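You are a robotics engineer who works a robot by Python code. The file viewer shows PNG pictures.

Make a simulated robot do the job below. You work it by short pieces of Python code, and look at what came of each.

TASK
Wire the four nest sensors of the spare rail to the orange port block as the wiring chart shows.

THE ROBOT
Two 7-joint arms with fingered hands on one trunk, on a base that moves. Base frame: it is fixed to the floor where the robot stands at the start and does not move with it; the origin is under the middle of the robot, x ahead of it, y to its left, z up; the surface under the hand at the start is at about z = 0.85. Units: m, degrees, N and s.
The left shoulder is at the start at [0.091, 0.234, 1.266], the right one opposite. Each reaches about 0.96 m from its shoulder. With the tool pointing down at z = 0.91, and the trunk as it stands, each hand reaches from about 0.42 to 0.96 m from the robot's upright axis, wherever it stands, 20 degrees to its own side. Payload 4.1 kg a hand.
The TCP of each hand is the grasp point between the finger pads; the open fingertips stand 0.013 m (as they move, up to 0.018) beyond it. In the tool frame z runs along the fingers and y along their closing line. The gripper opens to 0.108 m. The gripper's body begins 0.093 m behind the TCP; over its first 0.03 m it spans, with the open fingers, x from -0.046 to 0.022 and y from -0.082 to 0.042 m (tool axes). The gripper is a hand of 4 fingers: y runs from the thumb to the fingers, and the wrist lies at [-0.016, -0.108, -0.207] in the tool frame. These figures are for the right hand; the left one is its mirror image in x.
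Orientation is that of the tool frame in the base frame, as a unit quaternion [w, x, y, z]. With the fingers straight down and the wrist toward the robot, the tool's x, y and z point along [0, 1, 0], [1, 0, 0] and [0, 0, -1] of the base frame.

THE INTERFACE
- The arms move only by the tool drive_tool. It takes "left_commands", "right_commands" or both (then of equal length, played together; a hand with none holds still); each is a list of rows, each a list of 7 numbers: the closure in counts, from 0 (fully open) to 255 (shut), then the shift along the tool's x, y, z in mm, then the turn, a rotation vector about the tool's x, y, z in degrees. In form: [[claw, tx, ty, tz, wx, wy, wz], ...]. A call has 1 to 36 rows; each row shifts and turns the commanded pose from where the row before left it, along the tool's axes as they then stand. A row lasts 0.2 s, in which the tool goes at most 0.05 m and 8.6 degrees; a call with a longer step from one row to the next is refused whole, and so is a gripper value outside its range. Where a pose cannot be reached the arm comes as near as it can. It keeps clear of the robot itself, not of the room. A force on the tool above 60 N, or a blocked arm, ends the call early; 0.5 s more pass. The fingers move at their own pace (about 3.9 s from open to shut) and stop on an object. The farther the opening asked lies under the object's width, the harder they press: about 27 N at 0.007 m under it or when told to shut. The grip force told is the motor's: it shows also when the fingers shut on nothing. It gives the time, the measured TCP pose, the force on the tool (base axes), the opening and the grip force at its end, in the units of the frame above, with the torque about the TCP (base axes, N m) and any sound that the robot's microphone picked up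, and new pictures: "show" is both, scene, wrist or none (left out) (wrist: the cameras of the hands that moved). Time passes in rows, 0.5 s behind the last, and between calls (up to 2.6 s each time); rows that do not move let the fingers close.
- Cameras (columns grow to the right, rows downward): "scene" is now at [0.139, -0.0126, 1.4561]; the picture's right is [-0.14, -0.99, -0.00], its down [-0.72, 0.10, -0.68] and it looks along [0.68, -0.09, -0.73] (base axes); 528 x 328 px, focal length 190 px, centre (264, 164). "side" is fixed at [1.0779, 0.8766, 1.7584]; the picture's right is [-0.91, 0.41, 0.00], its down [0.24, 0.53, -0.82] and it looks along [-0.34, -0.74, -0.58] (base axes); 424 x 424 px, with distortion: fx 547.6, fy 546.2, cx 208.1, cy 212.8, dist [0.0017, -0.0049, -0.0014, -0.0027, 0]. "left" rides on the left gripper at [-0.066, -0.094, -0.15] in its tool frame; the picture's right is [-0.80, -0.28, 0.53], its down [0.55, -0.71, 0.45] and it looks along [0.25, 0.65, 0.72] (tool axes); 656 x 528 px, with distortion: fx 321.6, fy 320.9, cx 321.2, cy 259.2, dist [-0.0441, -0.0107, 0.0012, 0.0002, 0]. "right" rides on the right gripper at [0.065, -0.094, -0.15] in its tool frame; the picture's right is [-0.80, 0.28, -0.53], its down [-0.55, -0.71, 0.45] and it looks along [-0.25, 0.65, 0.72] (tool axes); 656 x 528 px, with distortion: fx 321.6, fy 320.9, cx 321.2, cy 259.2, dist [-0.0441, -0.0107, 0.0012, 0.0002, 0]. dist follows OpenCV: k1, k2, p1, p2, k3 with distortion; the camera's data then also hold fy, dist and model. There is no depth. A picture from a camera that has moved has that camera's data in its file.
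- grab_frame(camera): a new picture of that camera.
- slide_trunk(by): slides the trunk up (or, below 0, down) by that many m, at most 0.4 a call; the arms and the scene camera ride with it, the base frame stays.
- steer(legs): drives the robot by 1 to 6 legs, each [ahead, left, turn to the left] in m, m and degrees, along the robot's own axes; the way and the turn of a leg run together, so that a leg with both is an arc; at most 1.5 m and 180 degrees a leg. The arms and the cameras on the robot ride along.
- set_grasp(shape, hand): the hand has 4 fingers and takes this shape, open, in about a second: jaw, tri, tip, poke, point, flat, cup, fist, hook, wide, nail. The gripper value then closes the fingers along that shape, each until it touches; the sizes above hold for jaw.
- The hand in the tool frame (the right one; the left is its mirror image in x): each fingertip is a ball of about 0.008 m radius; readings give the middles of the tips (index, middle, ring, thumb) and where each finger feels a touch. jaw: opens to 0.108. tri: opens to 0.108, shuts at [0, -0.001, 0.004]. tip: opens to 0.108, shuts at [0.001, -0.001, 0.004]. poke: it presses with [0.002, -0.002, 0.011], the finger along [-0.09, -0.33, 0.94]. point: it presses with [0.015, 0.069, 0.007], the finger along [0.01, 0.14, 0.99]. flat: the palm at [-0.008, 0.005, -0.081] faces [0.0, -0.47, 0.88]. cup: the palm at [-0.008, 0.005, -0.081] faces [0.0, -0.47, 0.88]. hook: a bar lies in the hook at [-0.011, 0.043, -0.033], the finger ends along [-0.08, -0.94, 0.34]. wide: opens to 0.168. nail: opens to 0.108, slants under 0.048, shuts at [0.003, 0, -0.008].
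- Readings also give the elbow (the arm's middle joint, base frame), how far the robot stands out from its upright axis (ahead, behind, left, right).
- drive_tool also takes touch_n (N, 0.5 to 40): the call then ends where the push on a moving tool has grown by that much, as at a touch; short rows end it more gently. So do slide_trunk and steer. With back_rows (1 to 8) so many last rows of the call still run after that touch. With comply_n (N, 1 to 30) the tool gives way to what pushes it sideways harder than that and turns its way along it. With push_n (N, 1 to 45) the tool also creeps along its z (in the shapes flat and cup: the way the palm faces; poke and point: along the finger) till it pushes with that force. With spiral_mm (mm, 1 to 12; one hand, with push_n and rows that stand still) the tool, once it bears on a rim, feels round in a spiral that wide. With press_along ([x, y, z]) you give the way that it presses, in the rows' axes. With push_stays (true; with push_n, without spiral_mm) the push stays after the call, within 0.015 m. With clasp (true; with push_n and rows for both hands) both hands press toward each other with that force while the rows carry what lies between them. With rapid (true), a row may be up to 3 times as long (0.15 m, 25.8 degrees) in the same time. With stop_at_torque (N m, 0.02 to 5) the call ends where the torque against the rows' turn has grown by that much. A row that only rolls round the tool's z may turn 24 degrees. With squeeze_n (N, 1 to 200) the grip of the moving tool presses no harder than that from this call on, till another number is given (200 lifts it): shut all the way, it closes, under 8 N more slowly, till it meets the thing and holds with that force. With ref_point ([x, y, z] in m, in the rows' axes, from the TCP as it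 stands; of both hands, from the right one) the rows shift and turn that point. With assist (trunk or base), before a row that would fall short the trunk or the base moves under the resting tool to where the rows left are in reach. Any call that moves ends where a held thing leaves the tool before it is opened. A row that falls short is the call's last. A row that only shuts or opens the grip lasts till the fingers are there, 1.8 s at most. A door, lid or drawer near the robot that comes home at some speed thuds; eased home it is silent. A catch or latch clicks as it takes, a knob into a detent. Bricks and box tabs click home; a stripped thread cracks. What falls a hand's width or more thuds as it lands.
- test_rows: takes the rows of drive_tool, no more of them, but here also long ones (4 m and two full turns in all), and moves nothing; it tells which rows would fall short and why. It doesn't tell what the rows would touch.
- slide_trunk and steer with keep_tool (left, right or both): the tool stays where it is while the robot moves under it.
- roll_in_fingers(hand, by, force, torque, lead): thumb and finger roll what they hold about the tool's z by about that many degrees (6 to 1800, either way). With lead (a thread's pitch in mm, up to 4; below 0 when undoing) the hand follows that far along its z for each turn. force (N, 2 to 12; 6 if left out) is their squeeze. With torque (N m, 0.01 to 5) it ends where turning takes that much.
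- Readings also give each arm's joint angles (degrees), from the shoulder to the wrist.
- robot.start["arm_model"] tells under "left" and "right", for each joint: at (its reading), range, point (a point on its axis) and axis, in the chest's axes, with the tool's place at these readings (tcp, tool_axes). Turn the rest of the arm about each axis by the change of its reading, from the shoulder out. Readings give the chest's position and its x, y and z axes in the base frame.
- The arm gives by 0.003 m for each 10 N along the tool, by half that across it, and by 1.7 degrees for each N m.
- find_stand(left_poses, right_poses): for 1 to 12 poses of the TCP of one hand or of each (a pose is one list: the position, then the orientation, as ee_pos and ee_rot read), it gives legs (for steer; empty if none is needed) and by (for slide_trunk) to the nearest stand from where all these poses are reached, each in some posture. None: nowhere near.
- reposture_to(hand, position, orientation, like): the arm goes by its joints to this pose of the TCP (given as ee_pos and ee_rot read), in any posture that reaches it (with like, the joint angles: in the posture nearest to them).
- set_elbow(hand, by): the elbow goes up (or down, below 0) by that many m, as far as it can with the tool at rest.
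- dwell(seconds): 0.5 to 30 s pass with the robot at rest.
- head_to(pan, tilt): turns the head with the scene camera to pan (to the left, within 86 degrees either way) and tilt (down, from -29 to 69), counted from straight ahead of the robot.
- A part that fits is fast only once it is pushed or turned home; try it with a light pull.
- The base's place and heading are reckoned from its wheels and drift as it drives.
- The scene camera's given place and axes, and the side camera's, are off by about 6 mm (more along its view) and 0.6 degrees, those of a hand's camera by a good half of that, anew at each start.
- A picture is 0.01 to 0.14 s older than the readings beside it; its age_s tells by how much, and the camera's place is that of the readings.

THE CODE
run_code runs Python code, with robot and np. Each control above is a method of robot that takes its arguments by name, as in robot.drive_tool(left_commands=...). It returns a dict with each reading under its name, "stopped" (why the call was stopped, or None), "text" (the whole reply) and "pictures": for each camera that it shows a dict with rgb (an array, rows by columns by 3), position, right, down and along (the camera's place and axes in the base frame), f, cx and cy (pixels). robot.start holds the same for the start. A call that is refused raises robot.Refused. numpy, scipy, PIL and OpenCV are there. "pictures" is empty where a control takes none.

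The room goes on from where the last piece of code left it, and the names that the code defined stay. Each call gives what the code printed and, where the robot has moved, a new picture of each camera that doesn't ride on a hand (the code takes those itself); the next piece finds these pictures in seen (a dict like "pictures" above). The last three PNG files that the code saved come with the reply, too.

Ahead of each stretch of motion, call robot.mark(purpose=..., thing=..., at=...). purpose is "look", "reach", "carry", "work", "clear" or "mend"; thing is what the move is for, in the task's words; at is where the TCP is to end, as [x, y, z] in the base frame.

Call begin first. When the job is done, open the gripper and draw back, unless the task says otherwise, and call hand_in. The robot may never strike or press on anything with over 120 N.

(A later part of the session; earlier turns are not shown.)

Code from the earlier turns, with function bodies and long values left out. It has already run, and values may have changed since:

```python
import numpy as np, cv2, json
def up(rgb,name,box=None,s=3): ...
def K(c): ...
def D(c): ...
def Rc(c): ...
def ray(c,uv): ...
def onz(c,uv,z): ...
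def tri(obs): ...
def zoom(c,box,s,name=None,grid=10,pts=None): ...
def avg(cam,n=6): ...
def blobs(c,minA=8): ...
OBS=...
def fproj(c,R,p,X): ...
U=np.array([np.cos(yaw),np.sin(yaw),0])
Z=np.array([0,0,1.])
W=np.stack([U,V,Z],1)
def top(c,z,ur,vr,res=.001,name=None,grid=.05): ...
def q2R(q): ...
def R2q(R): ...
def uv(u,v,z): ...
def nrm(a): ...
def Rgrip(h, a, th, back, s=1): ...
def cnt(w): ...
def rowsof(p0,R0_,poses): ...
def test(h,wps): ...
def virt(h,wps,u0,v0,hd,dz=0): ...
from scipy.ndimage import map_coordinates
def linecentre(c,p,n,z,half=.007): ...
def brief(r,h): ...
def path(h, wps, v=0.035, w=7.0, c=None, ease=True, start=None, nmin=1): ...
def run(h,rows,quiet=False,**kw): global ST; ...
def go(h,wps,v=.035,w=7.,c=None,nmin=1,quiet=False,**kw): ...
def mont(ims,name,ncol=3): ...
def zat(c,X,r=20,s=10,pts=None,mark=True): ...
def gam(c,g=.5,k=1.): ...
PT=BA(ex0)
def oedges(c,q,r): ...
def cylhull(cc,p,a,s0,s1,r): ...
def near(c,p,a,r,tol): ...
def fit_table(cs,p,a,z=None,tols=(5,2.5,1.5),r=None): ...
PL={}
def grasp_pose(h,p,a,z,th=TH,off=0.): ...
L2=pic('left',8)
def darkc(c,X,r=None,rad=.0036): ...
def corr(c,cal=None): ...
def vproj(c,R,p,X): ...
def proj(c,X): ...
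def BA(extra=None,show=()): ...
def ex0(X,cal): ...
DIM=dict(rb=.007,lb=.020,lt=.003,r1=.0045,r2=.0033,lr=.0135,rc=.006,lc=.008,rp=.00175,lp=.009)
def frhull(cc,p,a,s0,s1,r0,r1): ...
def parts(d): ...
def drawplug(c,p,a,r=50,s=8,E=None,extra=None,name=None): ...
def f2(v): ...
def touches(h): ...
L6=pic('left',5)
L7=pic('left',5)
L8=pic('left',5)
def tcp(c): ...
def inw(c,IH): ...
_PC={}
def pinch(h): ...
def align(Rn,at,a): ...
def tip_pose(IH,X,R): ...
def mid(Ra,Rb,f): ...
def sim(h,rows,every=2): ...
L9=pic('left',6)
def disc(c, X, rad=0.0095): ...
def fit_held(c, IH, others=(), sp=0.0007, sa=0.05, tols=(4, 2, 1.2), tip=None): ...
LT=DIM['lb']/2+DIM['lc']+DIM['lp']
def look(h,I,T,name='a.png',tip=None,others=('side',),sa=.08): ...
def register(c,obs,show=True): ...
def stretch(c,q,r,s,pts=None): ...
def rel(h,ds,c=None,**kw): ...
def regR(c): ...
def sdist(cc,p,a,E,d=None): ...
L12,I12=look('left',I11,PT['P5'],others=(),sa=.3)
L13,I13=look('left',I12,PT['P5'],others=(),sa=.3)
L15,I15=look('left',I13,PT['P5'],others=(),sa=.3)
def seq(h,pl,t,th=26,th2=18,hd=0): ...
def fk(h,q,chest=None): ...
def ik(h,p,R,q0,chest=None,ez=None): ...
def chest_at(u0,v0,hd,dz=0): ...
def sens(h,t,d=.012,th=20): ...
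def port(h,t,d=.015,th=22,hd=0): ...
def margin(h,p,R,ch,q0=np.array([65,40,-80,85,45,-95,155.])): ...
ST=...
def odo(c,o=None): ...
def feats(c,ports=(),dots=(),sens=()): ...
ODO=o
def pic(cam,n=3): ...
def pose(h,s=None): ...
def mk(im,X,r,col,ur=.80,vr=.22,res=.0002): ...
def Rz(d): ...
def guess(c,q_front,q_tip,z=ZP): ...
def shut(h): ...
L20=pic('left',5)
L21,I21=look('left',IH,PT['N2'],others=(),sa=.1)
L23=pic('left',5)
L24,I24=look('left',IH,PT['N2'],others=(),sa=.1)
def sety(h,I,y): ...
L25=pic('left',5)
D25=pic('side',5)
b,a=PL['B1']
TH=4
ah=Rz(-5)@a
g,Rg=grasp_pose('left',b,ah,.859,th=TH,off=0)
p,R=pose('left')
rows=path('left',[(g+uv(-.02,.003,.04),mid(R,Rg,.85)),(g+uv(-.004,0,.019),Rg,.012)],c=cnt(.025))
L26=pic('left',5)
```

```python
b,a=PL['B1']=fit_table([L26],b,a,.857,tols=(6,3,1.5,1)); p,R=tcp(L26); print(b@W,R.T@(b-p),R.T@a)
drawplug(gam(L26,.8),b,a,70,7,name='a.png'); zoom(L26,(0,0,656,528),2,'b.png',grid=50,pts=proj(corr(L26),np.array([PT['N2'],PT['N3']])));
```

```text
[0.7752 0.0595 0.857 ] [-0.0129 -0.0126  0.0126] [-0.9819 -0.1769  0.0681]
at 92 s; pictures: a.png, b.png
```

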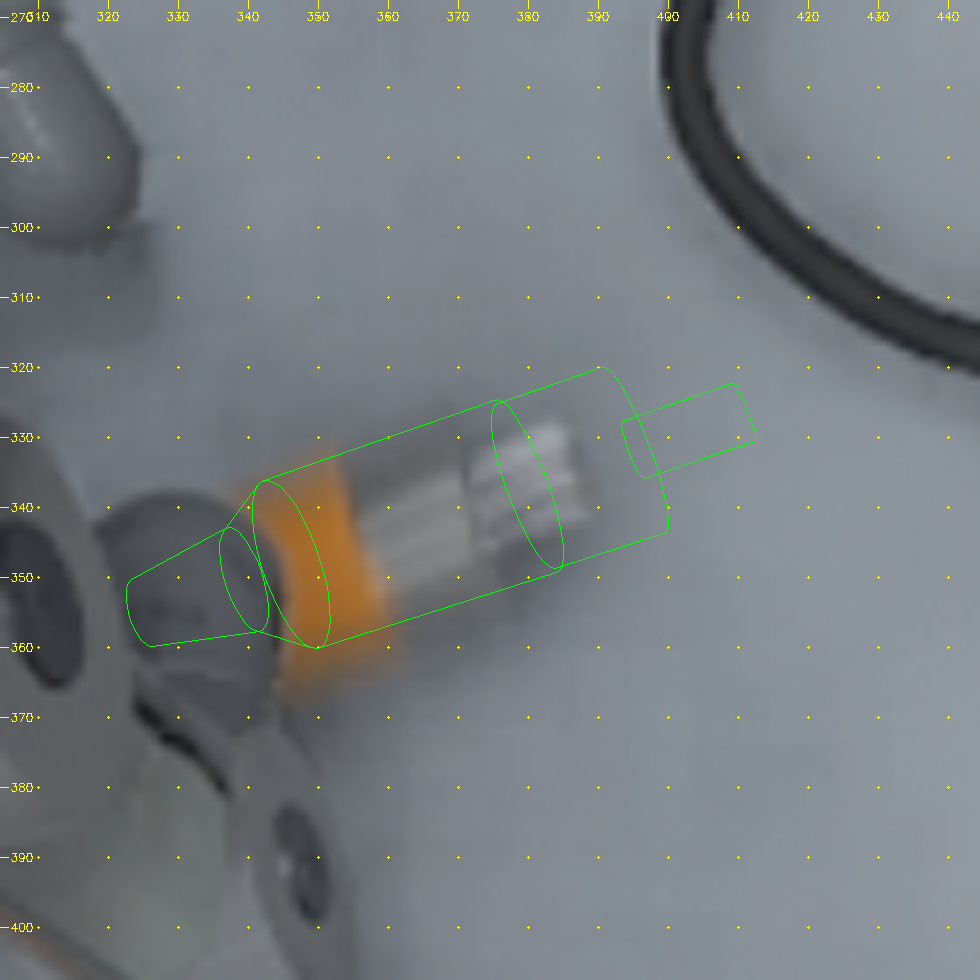

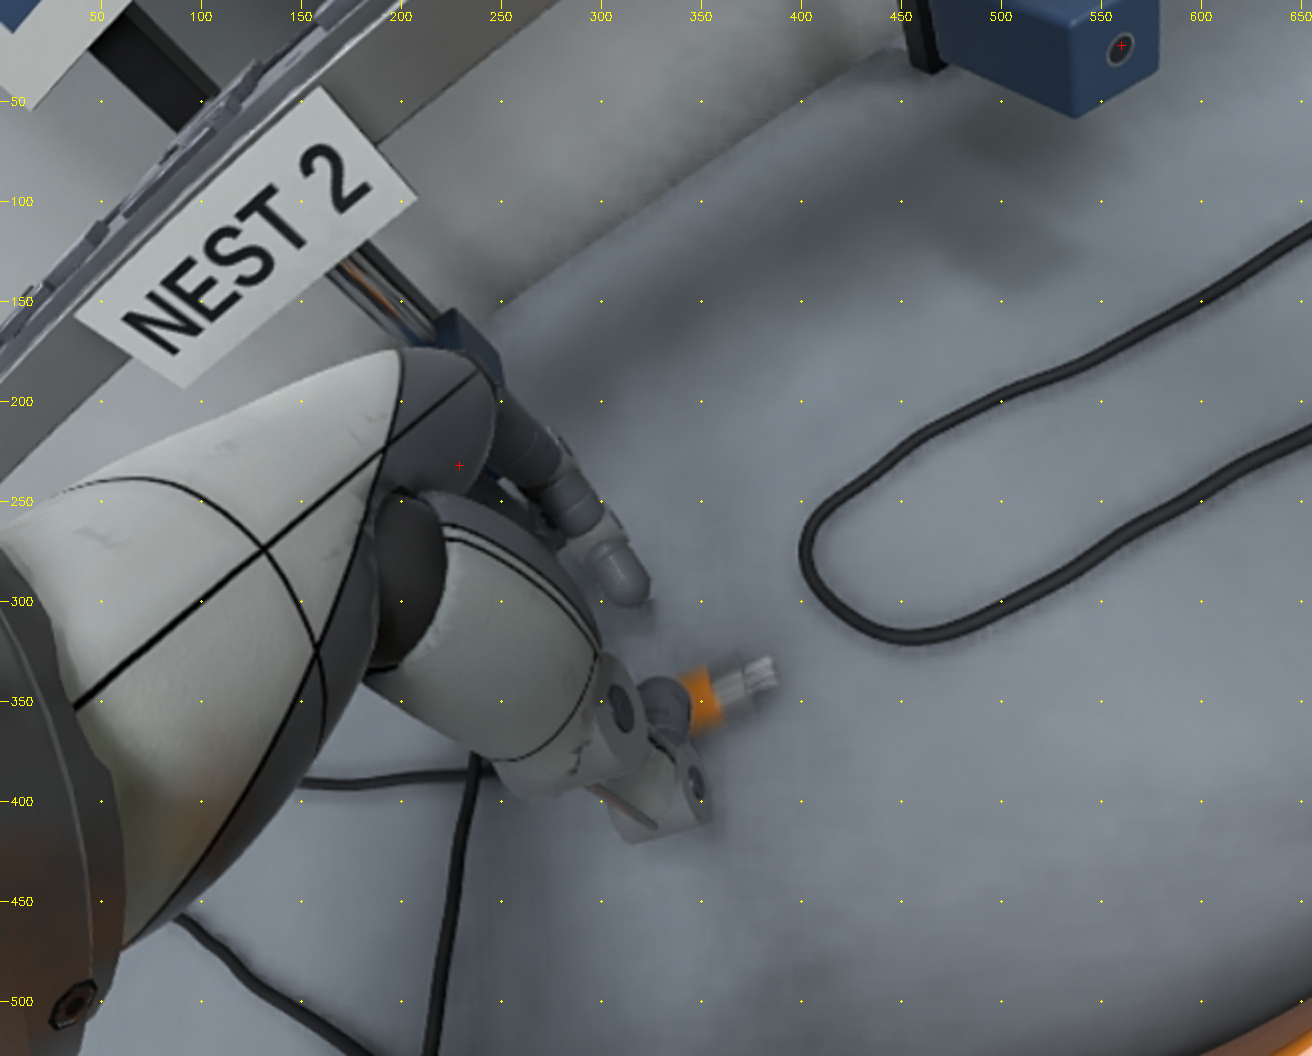

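```python
L27=pic('left',1); L28=pic('left',1)
mont([zoom(gam(c,.8),(260,260,440,440),3.5,grid=20) for c in (L27,L28)],'a.png')
```

```text
at 96 s; pictures: a.png
```

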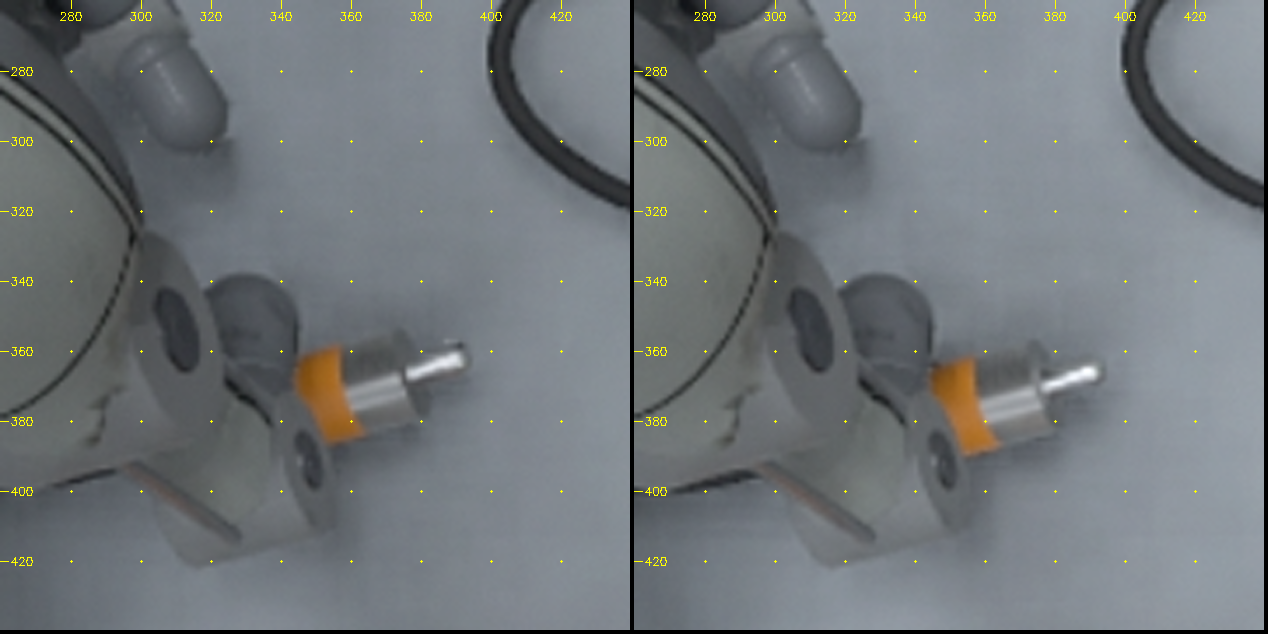

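```python
def omask(c):
    im=c['rgb'].astype(np.float32); return (im[...,0]-im[...,2])>55
def find_plug(c,b,a,rng=.03,z=.857):
    # coarse search: orange just behind the body's front edge, none on the collar or beside it
    m=omask(c).astype(np.float32); cc=corr(c); best=(-1e9,)
    ins=np.array([(s,l) for s in np.linspace(0,.0095,6) for l in np.linspace(-.0065,.0065,7)]); out=np.array([(s,l) for s in (.012,.014,.016) for l in np.linspace(-.0065,.0065,7)]+[(s,l) for s in np.linspace(0,.0095,6) for l in (-.011,-.0095,.0095,.011)])
    wgt=np.r_[np.ones(len(ins)),-np.ones(len(out))]; sl=np.r_[ins,out]
    for dy in (-12,-6,0,6,12):
        aa=Rz(dy)@a; y=np.cross(Z,aa); X=sl[:,:1]*aa+sl[:,1:]*y
        offs=np.array([i*aa+j*y for i in np.arange(-.012,.0121,.001) for j in np.arange(-rng,rng,.001)])+b*[1,1,0]+z*Z
        q=proj(cc,(offs[:,None]+X[None]).reshape(-1,3)); v=map_coordinates(m,[q[:,1],q[:,0]],order=1).reshape(len(offs),-1)@wgt-abs(dy)*.05; k=v.argmax()
        if v[k]>best[0]: best=(v[k],offs[k],aa)
    return fit_table([c],best[1],best[2],z,tols=(2.5,1.5,1))+(best[0],)
b1,a1,sc=find_plug(L28,uv(.765,.07,.857),uv(0,-1,0)); print(b1@W,a1@W,sc)
p,R=pose('left')
r=go('left',[(p+uv(-.036,0,.002),Rz(-8)@R)],v=.018,c=cnt(.032),show='wrist',quiet=True)
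def shot(r,h):
    c=odo(dict(r['pictures'][h],cam=h)); c['st']={k:v for k,v in r.items() if k!='pictures'}; _PC[(h,r['t'],tuple(ODO))]=tcp(c); return c
L29=shot(r,'left'); b,a,sc=find_plug(L29,b1+uv(-.01,0,0),a1); print(b@W,a@W,sc)
drawplug(gam(L29,.8),b,a,70,7,name='a.png')
if sc>25:
    g,Rg=grasp_pose('left',b+uv(-.003,0,0),a,.859,th=TH); print((g-pose('left')[0])@W*1e3)
    r=go('left',[(g+.014*Z,Rg,.01),(g+.002*Z,Rg,.006)],show='wrist',c=cnt(.028)); L30=shot(r,'left'); b,a,sc=find_plug(L30,b,a); print(b@W,a@W,sc)
    drawplug(gam(L30,.8),b,a,70,7,name='b.png')
```

```text
[0.761 0.076 0.857] [-0.1574 -0.9875  0.    ] 22.160731893777847
[0.7552 0.0782 0.857 ] [-0.196  -0.9806  0.    ] 38.40048123598099
[  1.138    6.2085 -20.8718]
t 100.5 stop None uvz [0.7537 0.078  0.8529] F [ 1.1773 -0.504   0.1   ] w 0.0295 g 0.0 
  tips [[-0.0009, 0.022, -0.0086], [0.0085, -0.003, -0.0507], [0.0264, -0.0074, -0.0587], [-0.0004, -0.0231, -0.0093]] q [32.0, 48.5, -67.2, 91.0, 19.7, -38.1, 62.2]
   left joints allow a turn about the tool's z of : [110.0, -160.0]
[0.7563 0.0789 0.8569] [-0.2005 -0.9797  0.    ] 41.7
at 101 s; pictures: scene, side, a.png, b.png
```

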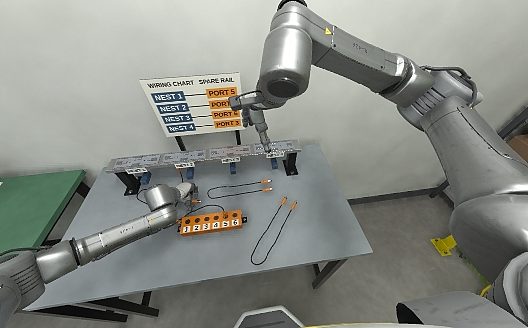

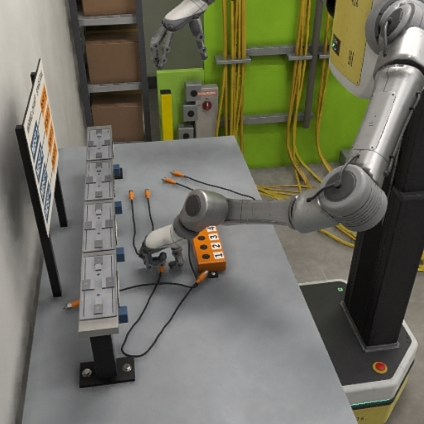

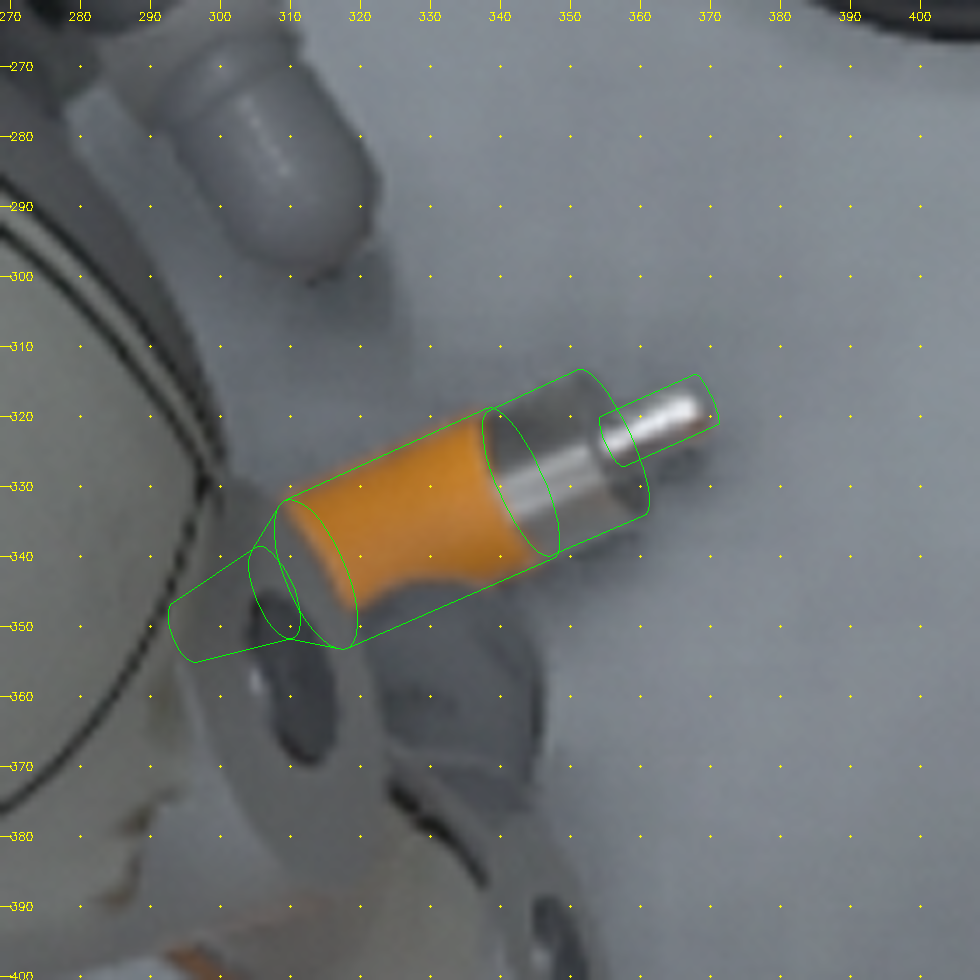

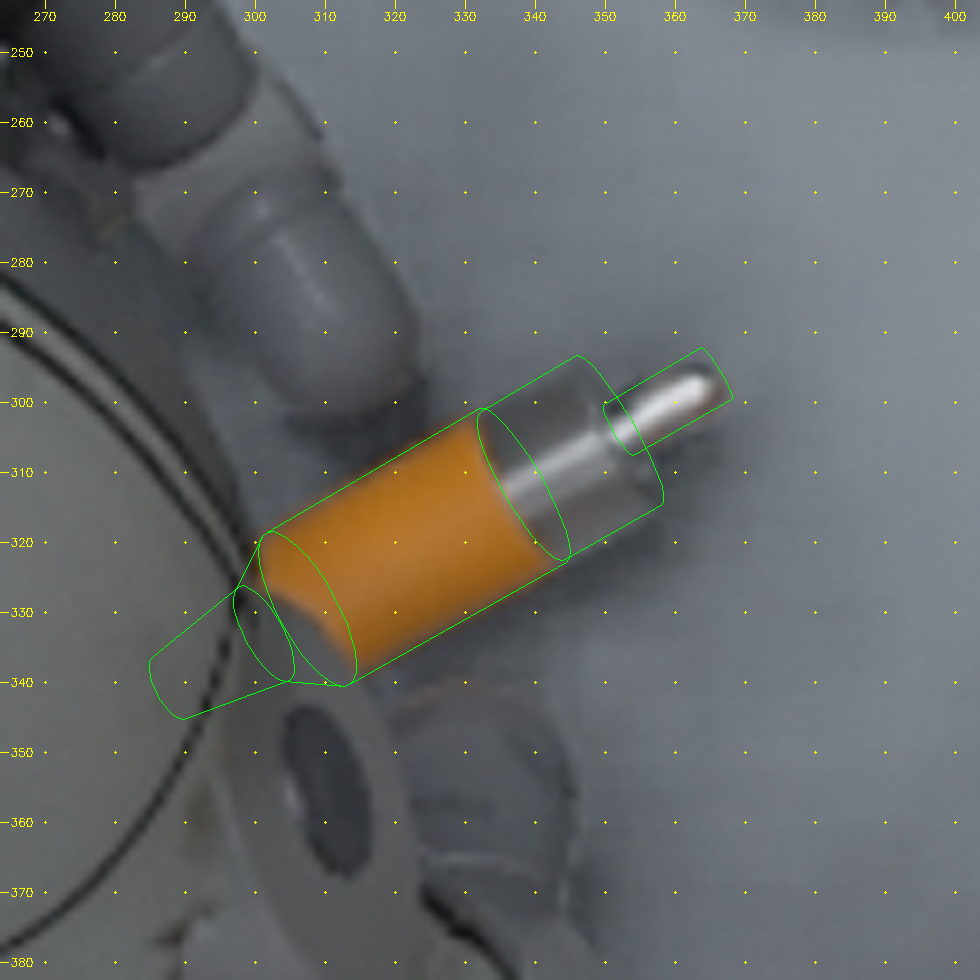

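```python
dn=(pose('left')[1].T@-Z).tolist()
r=rel('left',[(1,0,-1.5),(1,0,-1),(0,0,0),(0,0,0),(0,0,0)],c=cnt(.024),push_n=3,press_along=dn); print([x@W for x in pinch('left')])
r=run('left',[[255,0,0,0,0,0,0]]*3,push_n=3,press_along=dn,squeeze_n=5,show='wrist'); L31=shot(r,'left')
r=run('left',[[255,0,0,0,0,0,0]]*3,push_n=3,press_along=dn,squeeze_n=12,show='wrist'); L32=shot(r,'left')
mont([zoom(gam(c,.7),(285,265,380,365),4.7,grid=10) for c in (L6,L31,L32)],'a.png',3)
```

```text
t 102.0 stop stopped in row 5 (left hand): the held thing left the tool; the commanded pose is now the measured one uvz [0.755  0.078  0.8495] F [-0.5457  0.4714  5.    ] w 0.0249 g 0.2 
  tips [[-0.0019, 0.0189, -0.0077], [0.0085, -0.003, -0.0507], [0.0268, -0.0075, -0.0595], [-0.0008, -0.0209, -0.0087]] q [32.0, 47.9, -67.1, 89.9, 19.7, -37.4, 62.0]
   left_mean force : [0.25, 0.14, 2.01]
   left_touch : [[-0.0066, 0.0152, -0.0002], None, None, [-0.0052, -0.016, 0.0005]]
   right_mean force : [-0.21, -0.09, 0.08]
   left joints allow a turn about the tool's z of : [100.0, -160.0]
   stopped in row 5 (left hand) : the held thing left the tool; the commanded pose is now the measured one
[array([0.7732, 0.0739, 0.8577]), array([0.7345, 0.0831, 0.8586])]
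t 103.8 stop None uvz [0.7551 0.0781 0.8496] F [ 0.8081 -0.295   3.2   ] w 0.0103 g 5.5 
  tips [[-0.002, 0.0134, -0.0073], [0.0087, -0.0044, -0.06], [0.0272, -0.0061, -0.0678], [-0.0015, -0.0121, -0.01]] q [32.0, 48.0, -67.1, 90.0, 19.8, -37.6, 62.0]
   left_mean force : [0.36, -0.04, 2.81]
   left_touch : [[-0.0032, 0.0086, -0.0044], None, None, [-0.0021, -0.006, -0.0063]]
   right_mean force : [0.05, 0.1, -0.03]
   left joints allow a turn about the tool's z of : [100.0, -160.0]
t 105.0 stop None uvz [0.7552 0.0781 0.849 ] F [-0.4656  0.1823  2.2   ] w 0.0109 g 12.4 
  tips [[-0.003, 0.0115, -0.0095], [0.0087, -0.0019, -0.0631], [0.0269, -0.0051, -0.0715], [-0.0015, -0.0121, -0.01]] q [32.0, 47.9, -67.1, 89.9, 19.7, -37.6, 62.0]
   left_mean force : [0.58, -0.14, 2.08]
   left_touch : [[-0.0035, 0.0075, -0.0068], None, None, [-0.0012, -0.0056, -0.0079]]
   right_mean force : [0.1, -0.32, -0.03]
   left joints allow a turn about the tool's z of : [100.0, -160.0]
at 105 s; pictures: scene, side, a.png
```

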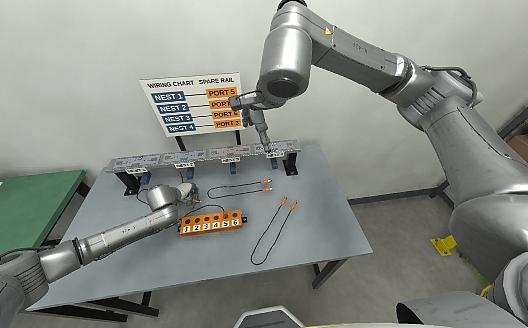

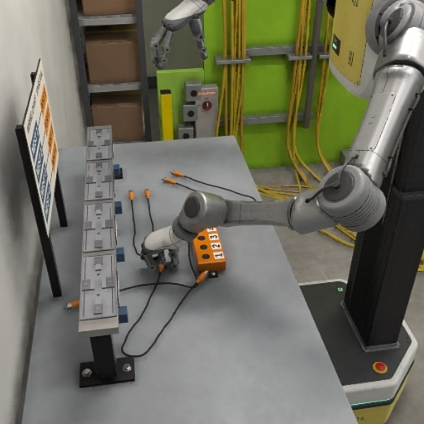

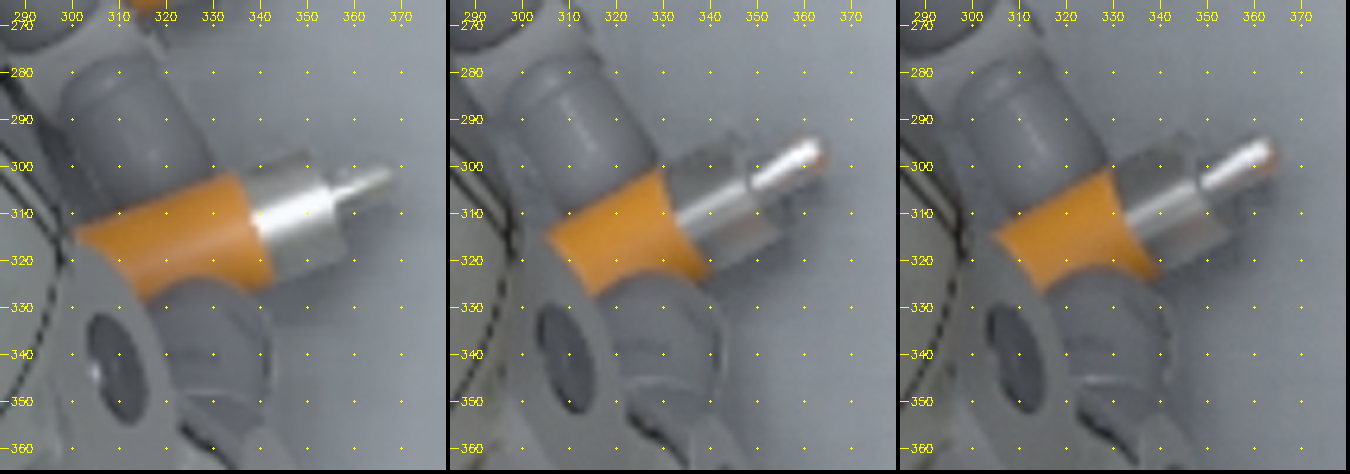

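```python
pB,aB=fit_table([L32],b,a,.857,tols=(6,3,1.5,1)); p,R=tcp(L32); IH=(R.T@(pB-p),R.T@aB); print(IH); IH=sety('left',IH,.0025); print(IH)
robot.mark(purpose='carry',thing='plug of the second cable to nest 2',at=(PT['N2']-.035*U).tolist())
Rn=align(Rgrip('left',U,TH,Z),IH[1],U)
rows=path('left',[(p+.016*Z,R,.008),(uv(.762,.088,.898),mid(R,Rn,.6))],v=.02,w=6.5)
print(robot.test_rows(left_commands=rows)['text'].split('\n')[0])
r=run('left',rows,show='wrist',squeeze_n=15); L33=shot(r,'left'); I33=fit_held(L33,IH,sa=.1); print(I33)
mont([drawplug(gam(L32,.7),*inw(L32,IH),50,6),drawplug(gam(L33,.7),*inw(L33,I33),50,6)],'a.png',3); zoom(L33,(0,0,656,528),2,'b.png',grid=50,pts=proj(corr(L33),PT['N2']));
```

```text
(array([-0.0017,  0.0021, -0.0076]), array([-0.9975, -0.0132,  0.0696]))
(array([-0.0014,  0.0025, -0.007 ]), array([-0.9975, -0.0132,  0.0696]))
every row is in reach
t 108.0 stop None uvz [0.7626 0.0865 0.8963] F [-0.4597  0.9103 -0.1   ] w 0.0094 g 14.7 
  tips [[-0.0021, 0.012, -0.0077], [0.0087, -0.0019, -0.0631], [0.0269, -0.0051, -0.0715], [-0.0024, -0.0112, -0.0092]] q [28.7, 32.1, -51.3, 91.6, 5.5, -89.1, 103.8]
   left_touch : [[-0.0018, 0.0073, -0.0076], None, None, [-0.0024, -0.0055, -0.0081]]
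   left joints allow a turn about the tool's z of : [100.0, -120.0]
(array([-0.0015,  0.0025, -0.0069]), array([-0.9984,  0.0076,  0.0559]))
at 108 s; pictures: scene, side, a.png, b.png
```

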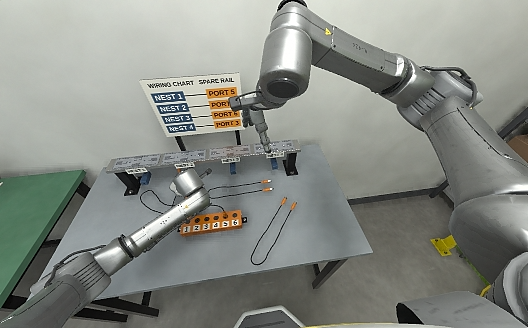

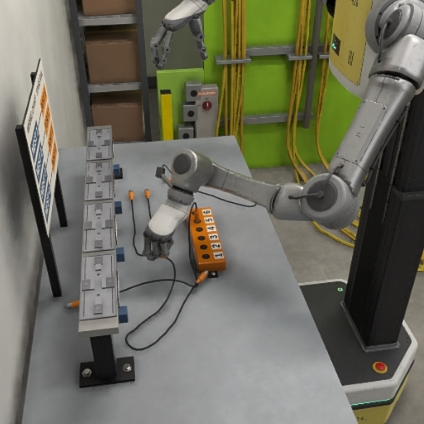

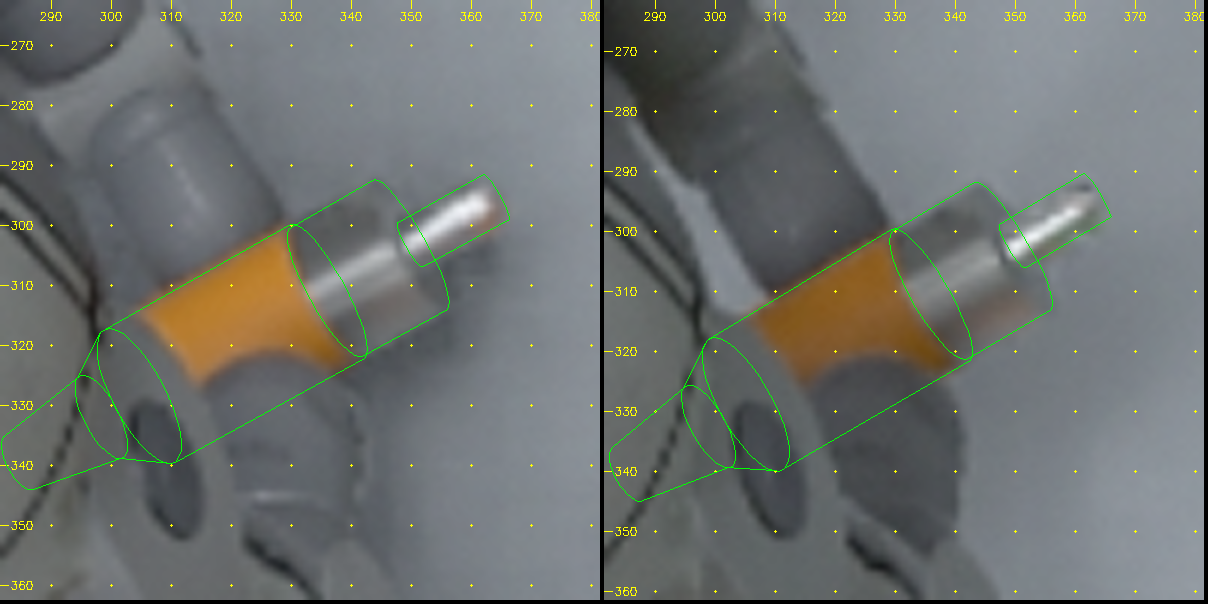

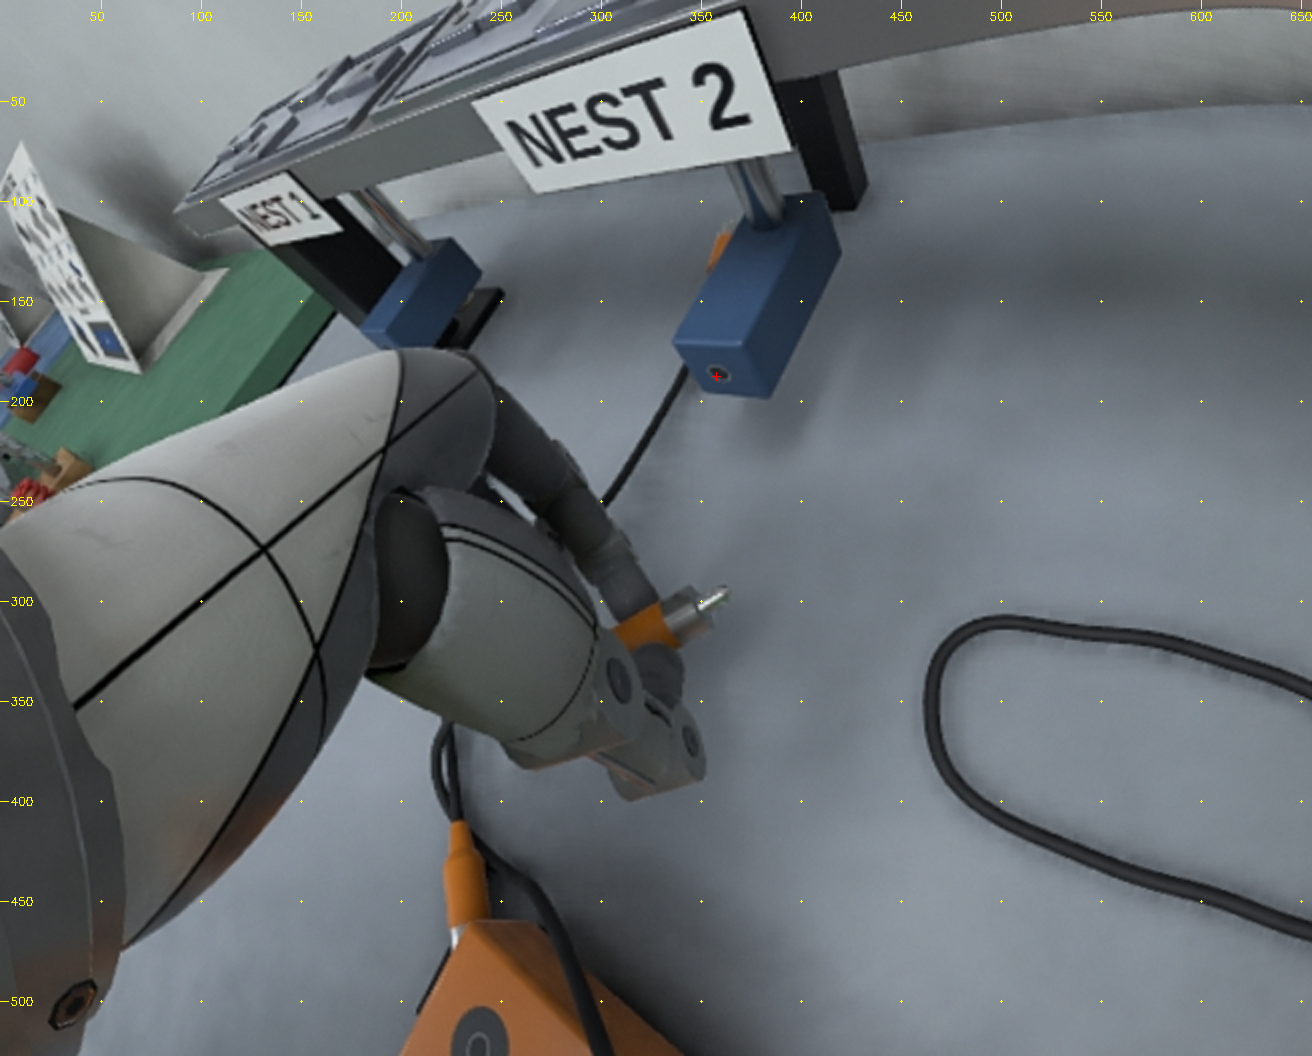

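```python
L33['nus']=1.8;L25['nus']=1.8;L26['nus']=1.8
OBS['N2'].append((L33,darkc(L33,PT['N2']),.25))
q=disc(L33,PT['P1']); print(q)
if q is not None: OBS['P1'].append((L33,q,.5))
for n in ('P1','P2'): OBS[n].append((L25,disc(L25,PT[n]),.3))
for n in ('d2a','d2b'): OBS[n].append((L25,darkc(L25,PT[n],rad=.005),.3))
BA(ex0,('N1','N2','N3','P1','d2a','d2b'))
p,R=pose('left'); Rn=align(Rgrip('left',U,TH,Z),I33[1],U); e,_=tip_pose(I33,PT['N2']-.008*U+uv(.001,.002,0),Rn)
rows=path('left',[(e-.012*U-.002*Z,mid(R,Rn,.9)),(e,Rn,.008)],v=.015,w=6.5)
t=robot.test_rows(left_commands=rows)['text'].split('\n')[0]; sim('left',rows,4)
if t.startswith('every'):
    r=run('left',rows)
    L34=pic('left',4); L34['nus']=1.8; register(L34,feats(L34,('P1','P2'),('d2a','d2b')))
    I34=fit_held(L34,I33,sa=.05); pp=inw(L34,I34); print(I34,(pp[0]+LT*pp[1]-PT['N2'])@W*1e3,pp[1]@W)
    def boxpts(n,hw=.012): return [PT[n]]+[PT[n]+uv(0,i*hw,j*hw) for i in (-1,1) for j in (-1,1)]
    drawplug(gam(L34,.7),*pp,70,8,extra=boxpts('N2'),name='a.png')
    zoom(L34,(0,0,656,528),2,'b.png',grid=50,pts=proj(corr(L34),np.array([PT[n] for n in ('P1','P2','d2a','d2b')])))
```

```text
[239.0191 524.8891]
cost 83.7
left [ 0.5 -1.6  1.7] [-0.05 -0.27  0.15] [0.8 0.7 0.9]
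right [ 0.4 -0.4 -3.4] [ 0.03  0.14 -0.16] [1.6 1.5 1.8]
N1 [0.844  0.2929 0.9202] [1.  0.8 0.9] [(0.4, -0.1), (0.6, -0.4), (-0.6, 0.3), (0.1, 0.2), (0.0, -0.0)]
N2 [0.8436 0.0939 0.9202] [0.9 0.8 0.9] [(-0.0, 0.0), (-0.2, 0.2), (-0.4, 0.6), (0.0, 0.1), (-0.1, -0.0)]
N3 [ 0.8432 -0.1051  0.9202] [0.9 1.1 0.9] [(0.7, -0.2), (-0.0, 0.3), (-0.0, 0.5), (-0.3, 0.2)]
d2a [0.8902 0.1255 1.0133] [1.  0.9 1. ] [(-2.5, -0.8), (1.2, -0.1), (-0.6, 0.4), (-0.2, -0.1), (0.2, 0.5)]
d2b [0.8937 0.0632 1.0114] [1.  0.9 0.9] [(-0.3, 0.0), (0.1, -0.6), (0.5, 0.0), (0.0, 0.1), (-0.0, -0.3)]
P1 [0.6465 0.0884 0.8816] [0.7 0.7 0.9] [(0.0, -0.1), (-0.2, -0.0), (-0.1, 0.0), (0.2, 0.1), (-0.6, 0.1)]
0 tcp [0.764 0.086 0.898] cam [ 0.753 -0.02   1.054] wrist [0.675 0.019 1.104]
4 tcp [0.786 0.091 0.907] cam [ 0.817 -0.012  1.062] wrist [ 0.731 -0.006  1.113]
8 tcp [0.807 0.093 0.913] cam [0.864 0.001 1.067] wrist [ 0.779 -0.014  1.119]
every row is in reach
t 111.8 stop None uvz [0.8071 0.0938 0.9119] F [ 0.3588  0.2032 -0.6   ] w 0.0091 g 15.1 
  tips [[-0.0021, 0.012, -0.0077], [0.0087, -0.0019, -0.0631], [0.0269, -0.0051, -0.0715], [-0.0029, -0.0119, -0.0087]] q [39.7, 17.4, -41.6, 66.1, 7.1, -106.1, 125.0]
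   left_touch : [[-0.0022, 0.0082, -0.0084], None, None, [-0.0015, -0.0061, -0.0076]]
   left joints allow a turn about the tool's z of : [130.0, -50.0]
reg left [-0.2  1.1 -1.8] [-0.63 -0.23 -0.01] [[-0.0, -0.2], [-0.1, 0.1], [-0.7, 4.9], [0.5, -0.5]]
(array([-0.001 ,  0.0013, -0.0063]), array([-0.9985,  0.0046,  0.0547])) [-5.6573 -0.3066 -0.3601] [ 1.     -0.0072  0.0045]
at 112 s; pictures: scene, side, a.png, b.png
```

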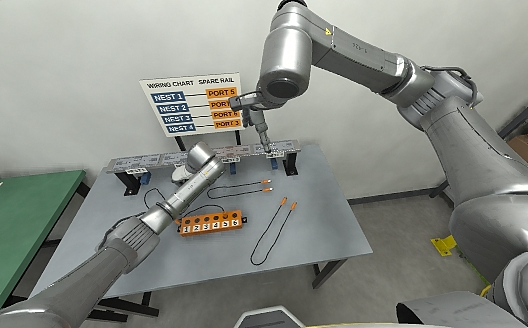

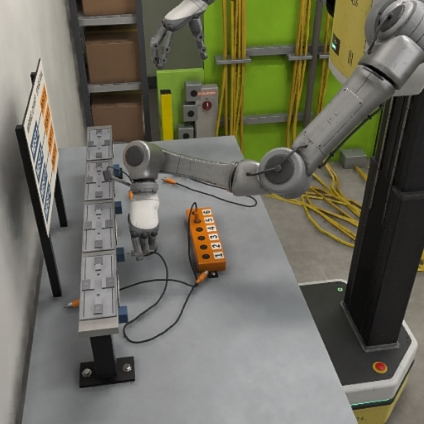

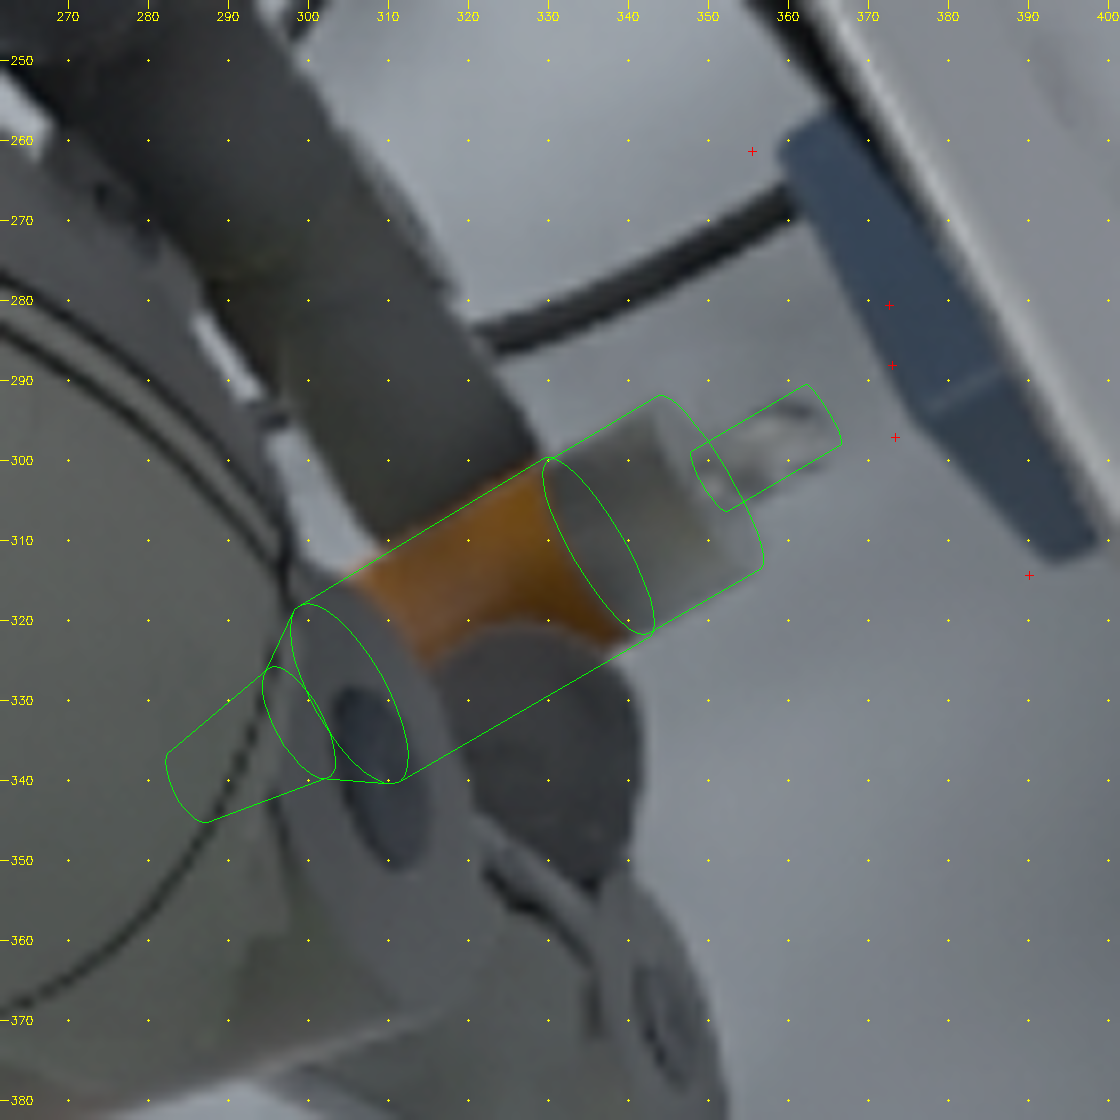

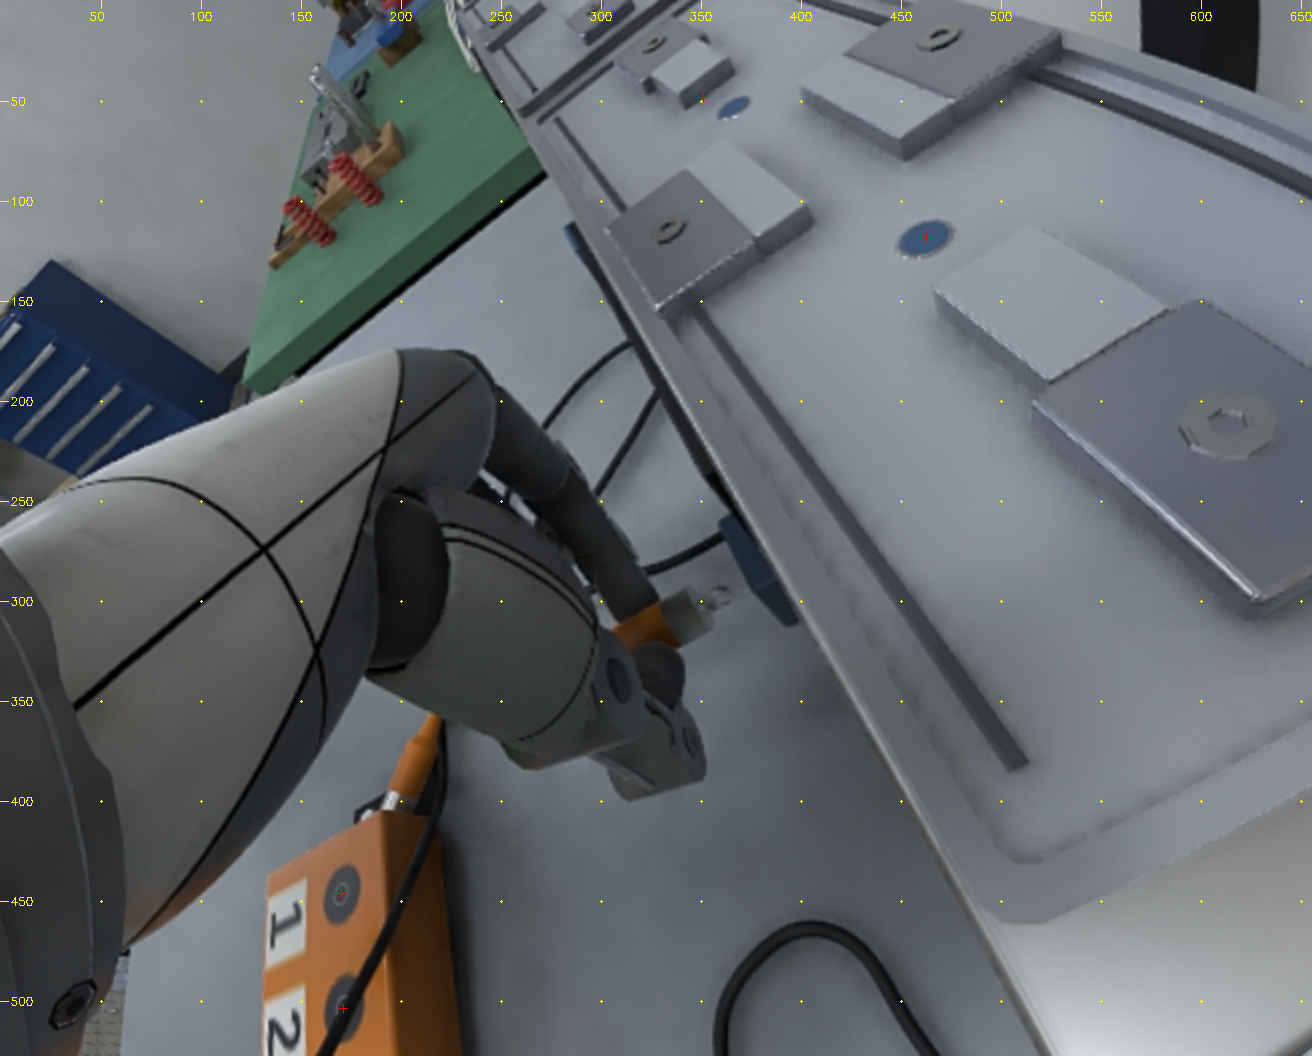

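```python
def bluec(c,X,rad=.012):
    cc=corr(c); q=proj(cc,X)[0]; r=c['f']*rad/((X-cc['position'])@cc['along'])+3
    im=c['rgb'].astype(np.float32); g=im[...,2]-im[...,0]; yy,xx=np.mgrid[:g.shape[0],:g.shape[1]]
    m=np.hypot(xx-q[0],yy-q[1])<r; t=(g[m].max()+np.median(g[m]))/2; w=np.clip(g-t,0,(g[m].max()-t)*.5)*m
    return np.array([(w*xx).sum(),(w*yy).sum()])/w.sum()
for n in ('d2a','d2b'):
    print(OBS[n][-1][1],bluec(L25,PT[n]),bluec(L34,PT[n])); OBS[n][-1]=(L25,bluec(L25,PT[n]),.3); OBS[n].append((L34,bluec(L34,PT[n]),.3))
OBS['P1'].append((L34,disc(L34,PT['P1']),.3))
OBS['P1']=[o for o in OBS['P1'] if o[0] is not L33]
BA(ex0,('N1','N2','N3','P1','d2a','d2b'))
for c in (L25,L33,L34): print(np.round(Rc(c)@c['nu'][:3]@W*1e3,1),np.degrees(c['nu'][3:]))
def feats(c,ports=(),dots=(),sens=()):
    o=[]
    for n in ports:
        q=disc(c,PT[n])
        if q is not None: o.append((PT[n],q,.3))
    for n in dots: o.append((PT[n],bluec(c,PT[n]),.5))
    for n in sens: o.append((PT[n],darkc(c,PT[n]),.3))
    return o
pB,aB=fit_table([L32],b,a,.857,tols=(6,3,1.5,1)); p,R=tcp(L32); IH=(R.T@(pB-p),R.T@aB); print(IH)
for c in (L13,L15): 
    p,R=tcp(c); print('seated',R.T@(PT['P5']+(DIM['lb']/2+DIM['lc'])*Z-p))
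I34=fit_held(L34,sety('left',IH,.0022),sa=.05); pp=inw(L34,I34); print(I34,(pp[0]+LT*pp[1]-PT['N2'])@W*1e3,pp[1]@W)
mont([zat(gam(c,.7),PT['N2'],45,6,pts=boxpts('N2')) for c in (L25,L33,L34)]+[zat(gam(L2,.7),PT['N1'],45,6,pts=boxpts('N1'))],'a.png',2)
```

```text
[449.5298  69.5453] [464.4705  81.4068] [366.1375  53.2897]
[574.6864 147.9304] [574.5643 147.8567] [462.0537 118.6094]
cost 29.3
left [-0.7 -0.7  1.2] [-0.   -0.22 -0.  ] [0.7 0.6 0.9]
right [ 1.  -1.6 -2.7] [-0.01  0.04 -0.17] [1.6 1.6 1.8]
N1 [0.8437 0.2942 0.9201] [0.9 0.7 0.9] [(0.5, -0.0), (0.3, -0.4), (-0.6, 0.3), (0.1, -0.1), (0.0, -0.0)]
N2 [0.8436 0.095  0.9202] [0.8 0.7 0.9] [(-0.1, 0.3), (-0.4, 0.2), (-0.4, 0.6), (0.1, 0.1), (-0.0, 0.0)]
N3 [ 0.8436 -0.1041  0.9202] [0.8 1.  0.9] [(0.8, -0.3), (0.0, 0.3), (-0.1, 0.5), (-0.0, 0.3)]
d2a [0.8941 0.1246 1.0114] [0.8 0.7 0.9] [(0.1, -0.0), (-0.1, -0.4), (0.0, 0.1), (0.0, -0.1), (0.0, 0.0)]
d2b [0.8943 0.0648 1.0114] [0.7 0.7 0.8] [(-0.4, -0.2), (0.1, -0.0), (-0.1, 0.0), (-0.0, 0.0), (-0.0, -0.0)]
P1 [0.6465 0.0894 0.8821] [0.6 0.6 0.8] [(-0.0, -0.1), (-0.1, -0.0), (0.0, -0.0), (-0.0, -0.0), (-0.0, -0.0)]
[-0.7 -1.8  0.2] [ 0.0025 -0.0492 -0.0016]
[-0.7  0.5 -0. ] [-0.0283 -0.0379 -0.0053]
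[-0.3  0.1 -0.3] [-0.0376 -0.0181  0.0182]
(array([-0.0012,  0.002 , -0.0076]), array([-0.9975, -0.0132,  0.0696]))
seated [-0.0006  0.001  -0.0073]
seated [-0.0012  0.0016 -0.0078]
(array([-0.0008,  0.0019, -0.0072]), array([-0.9985,  0.0033,  0.0555])) [-6.0412 -0.8222  0.5007] [ 1.     -0.0085  0.0037]
at 112 s; pictures: a.png
```

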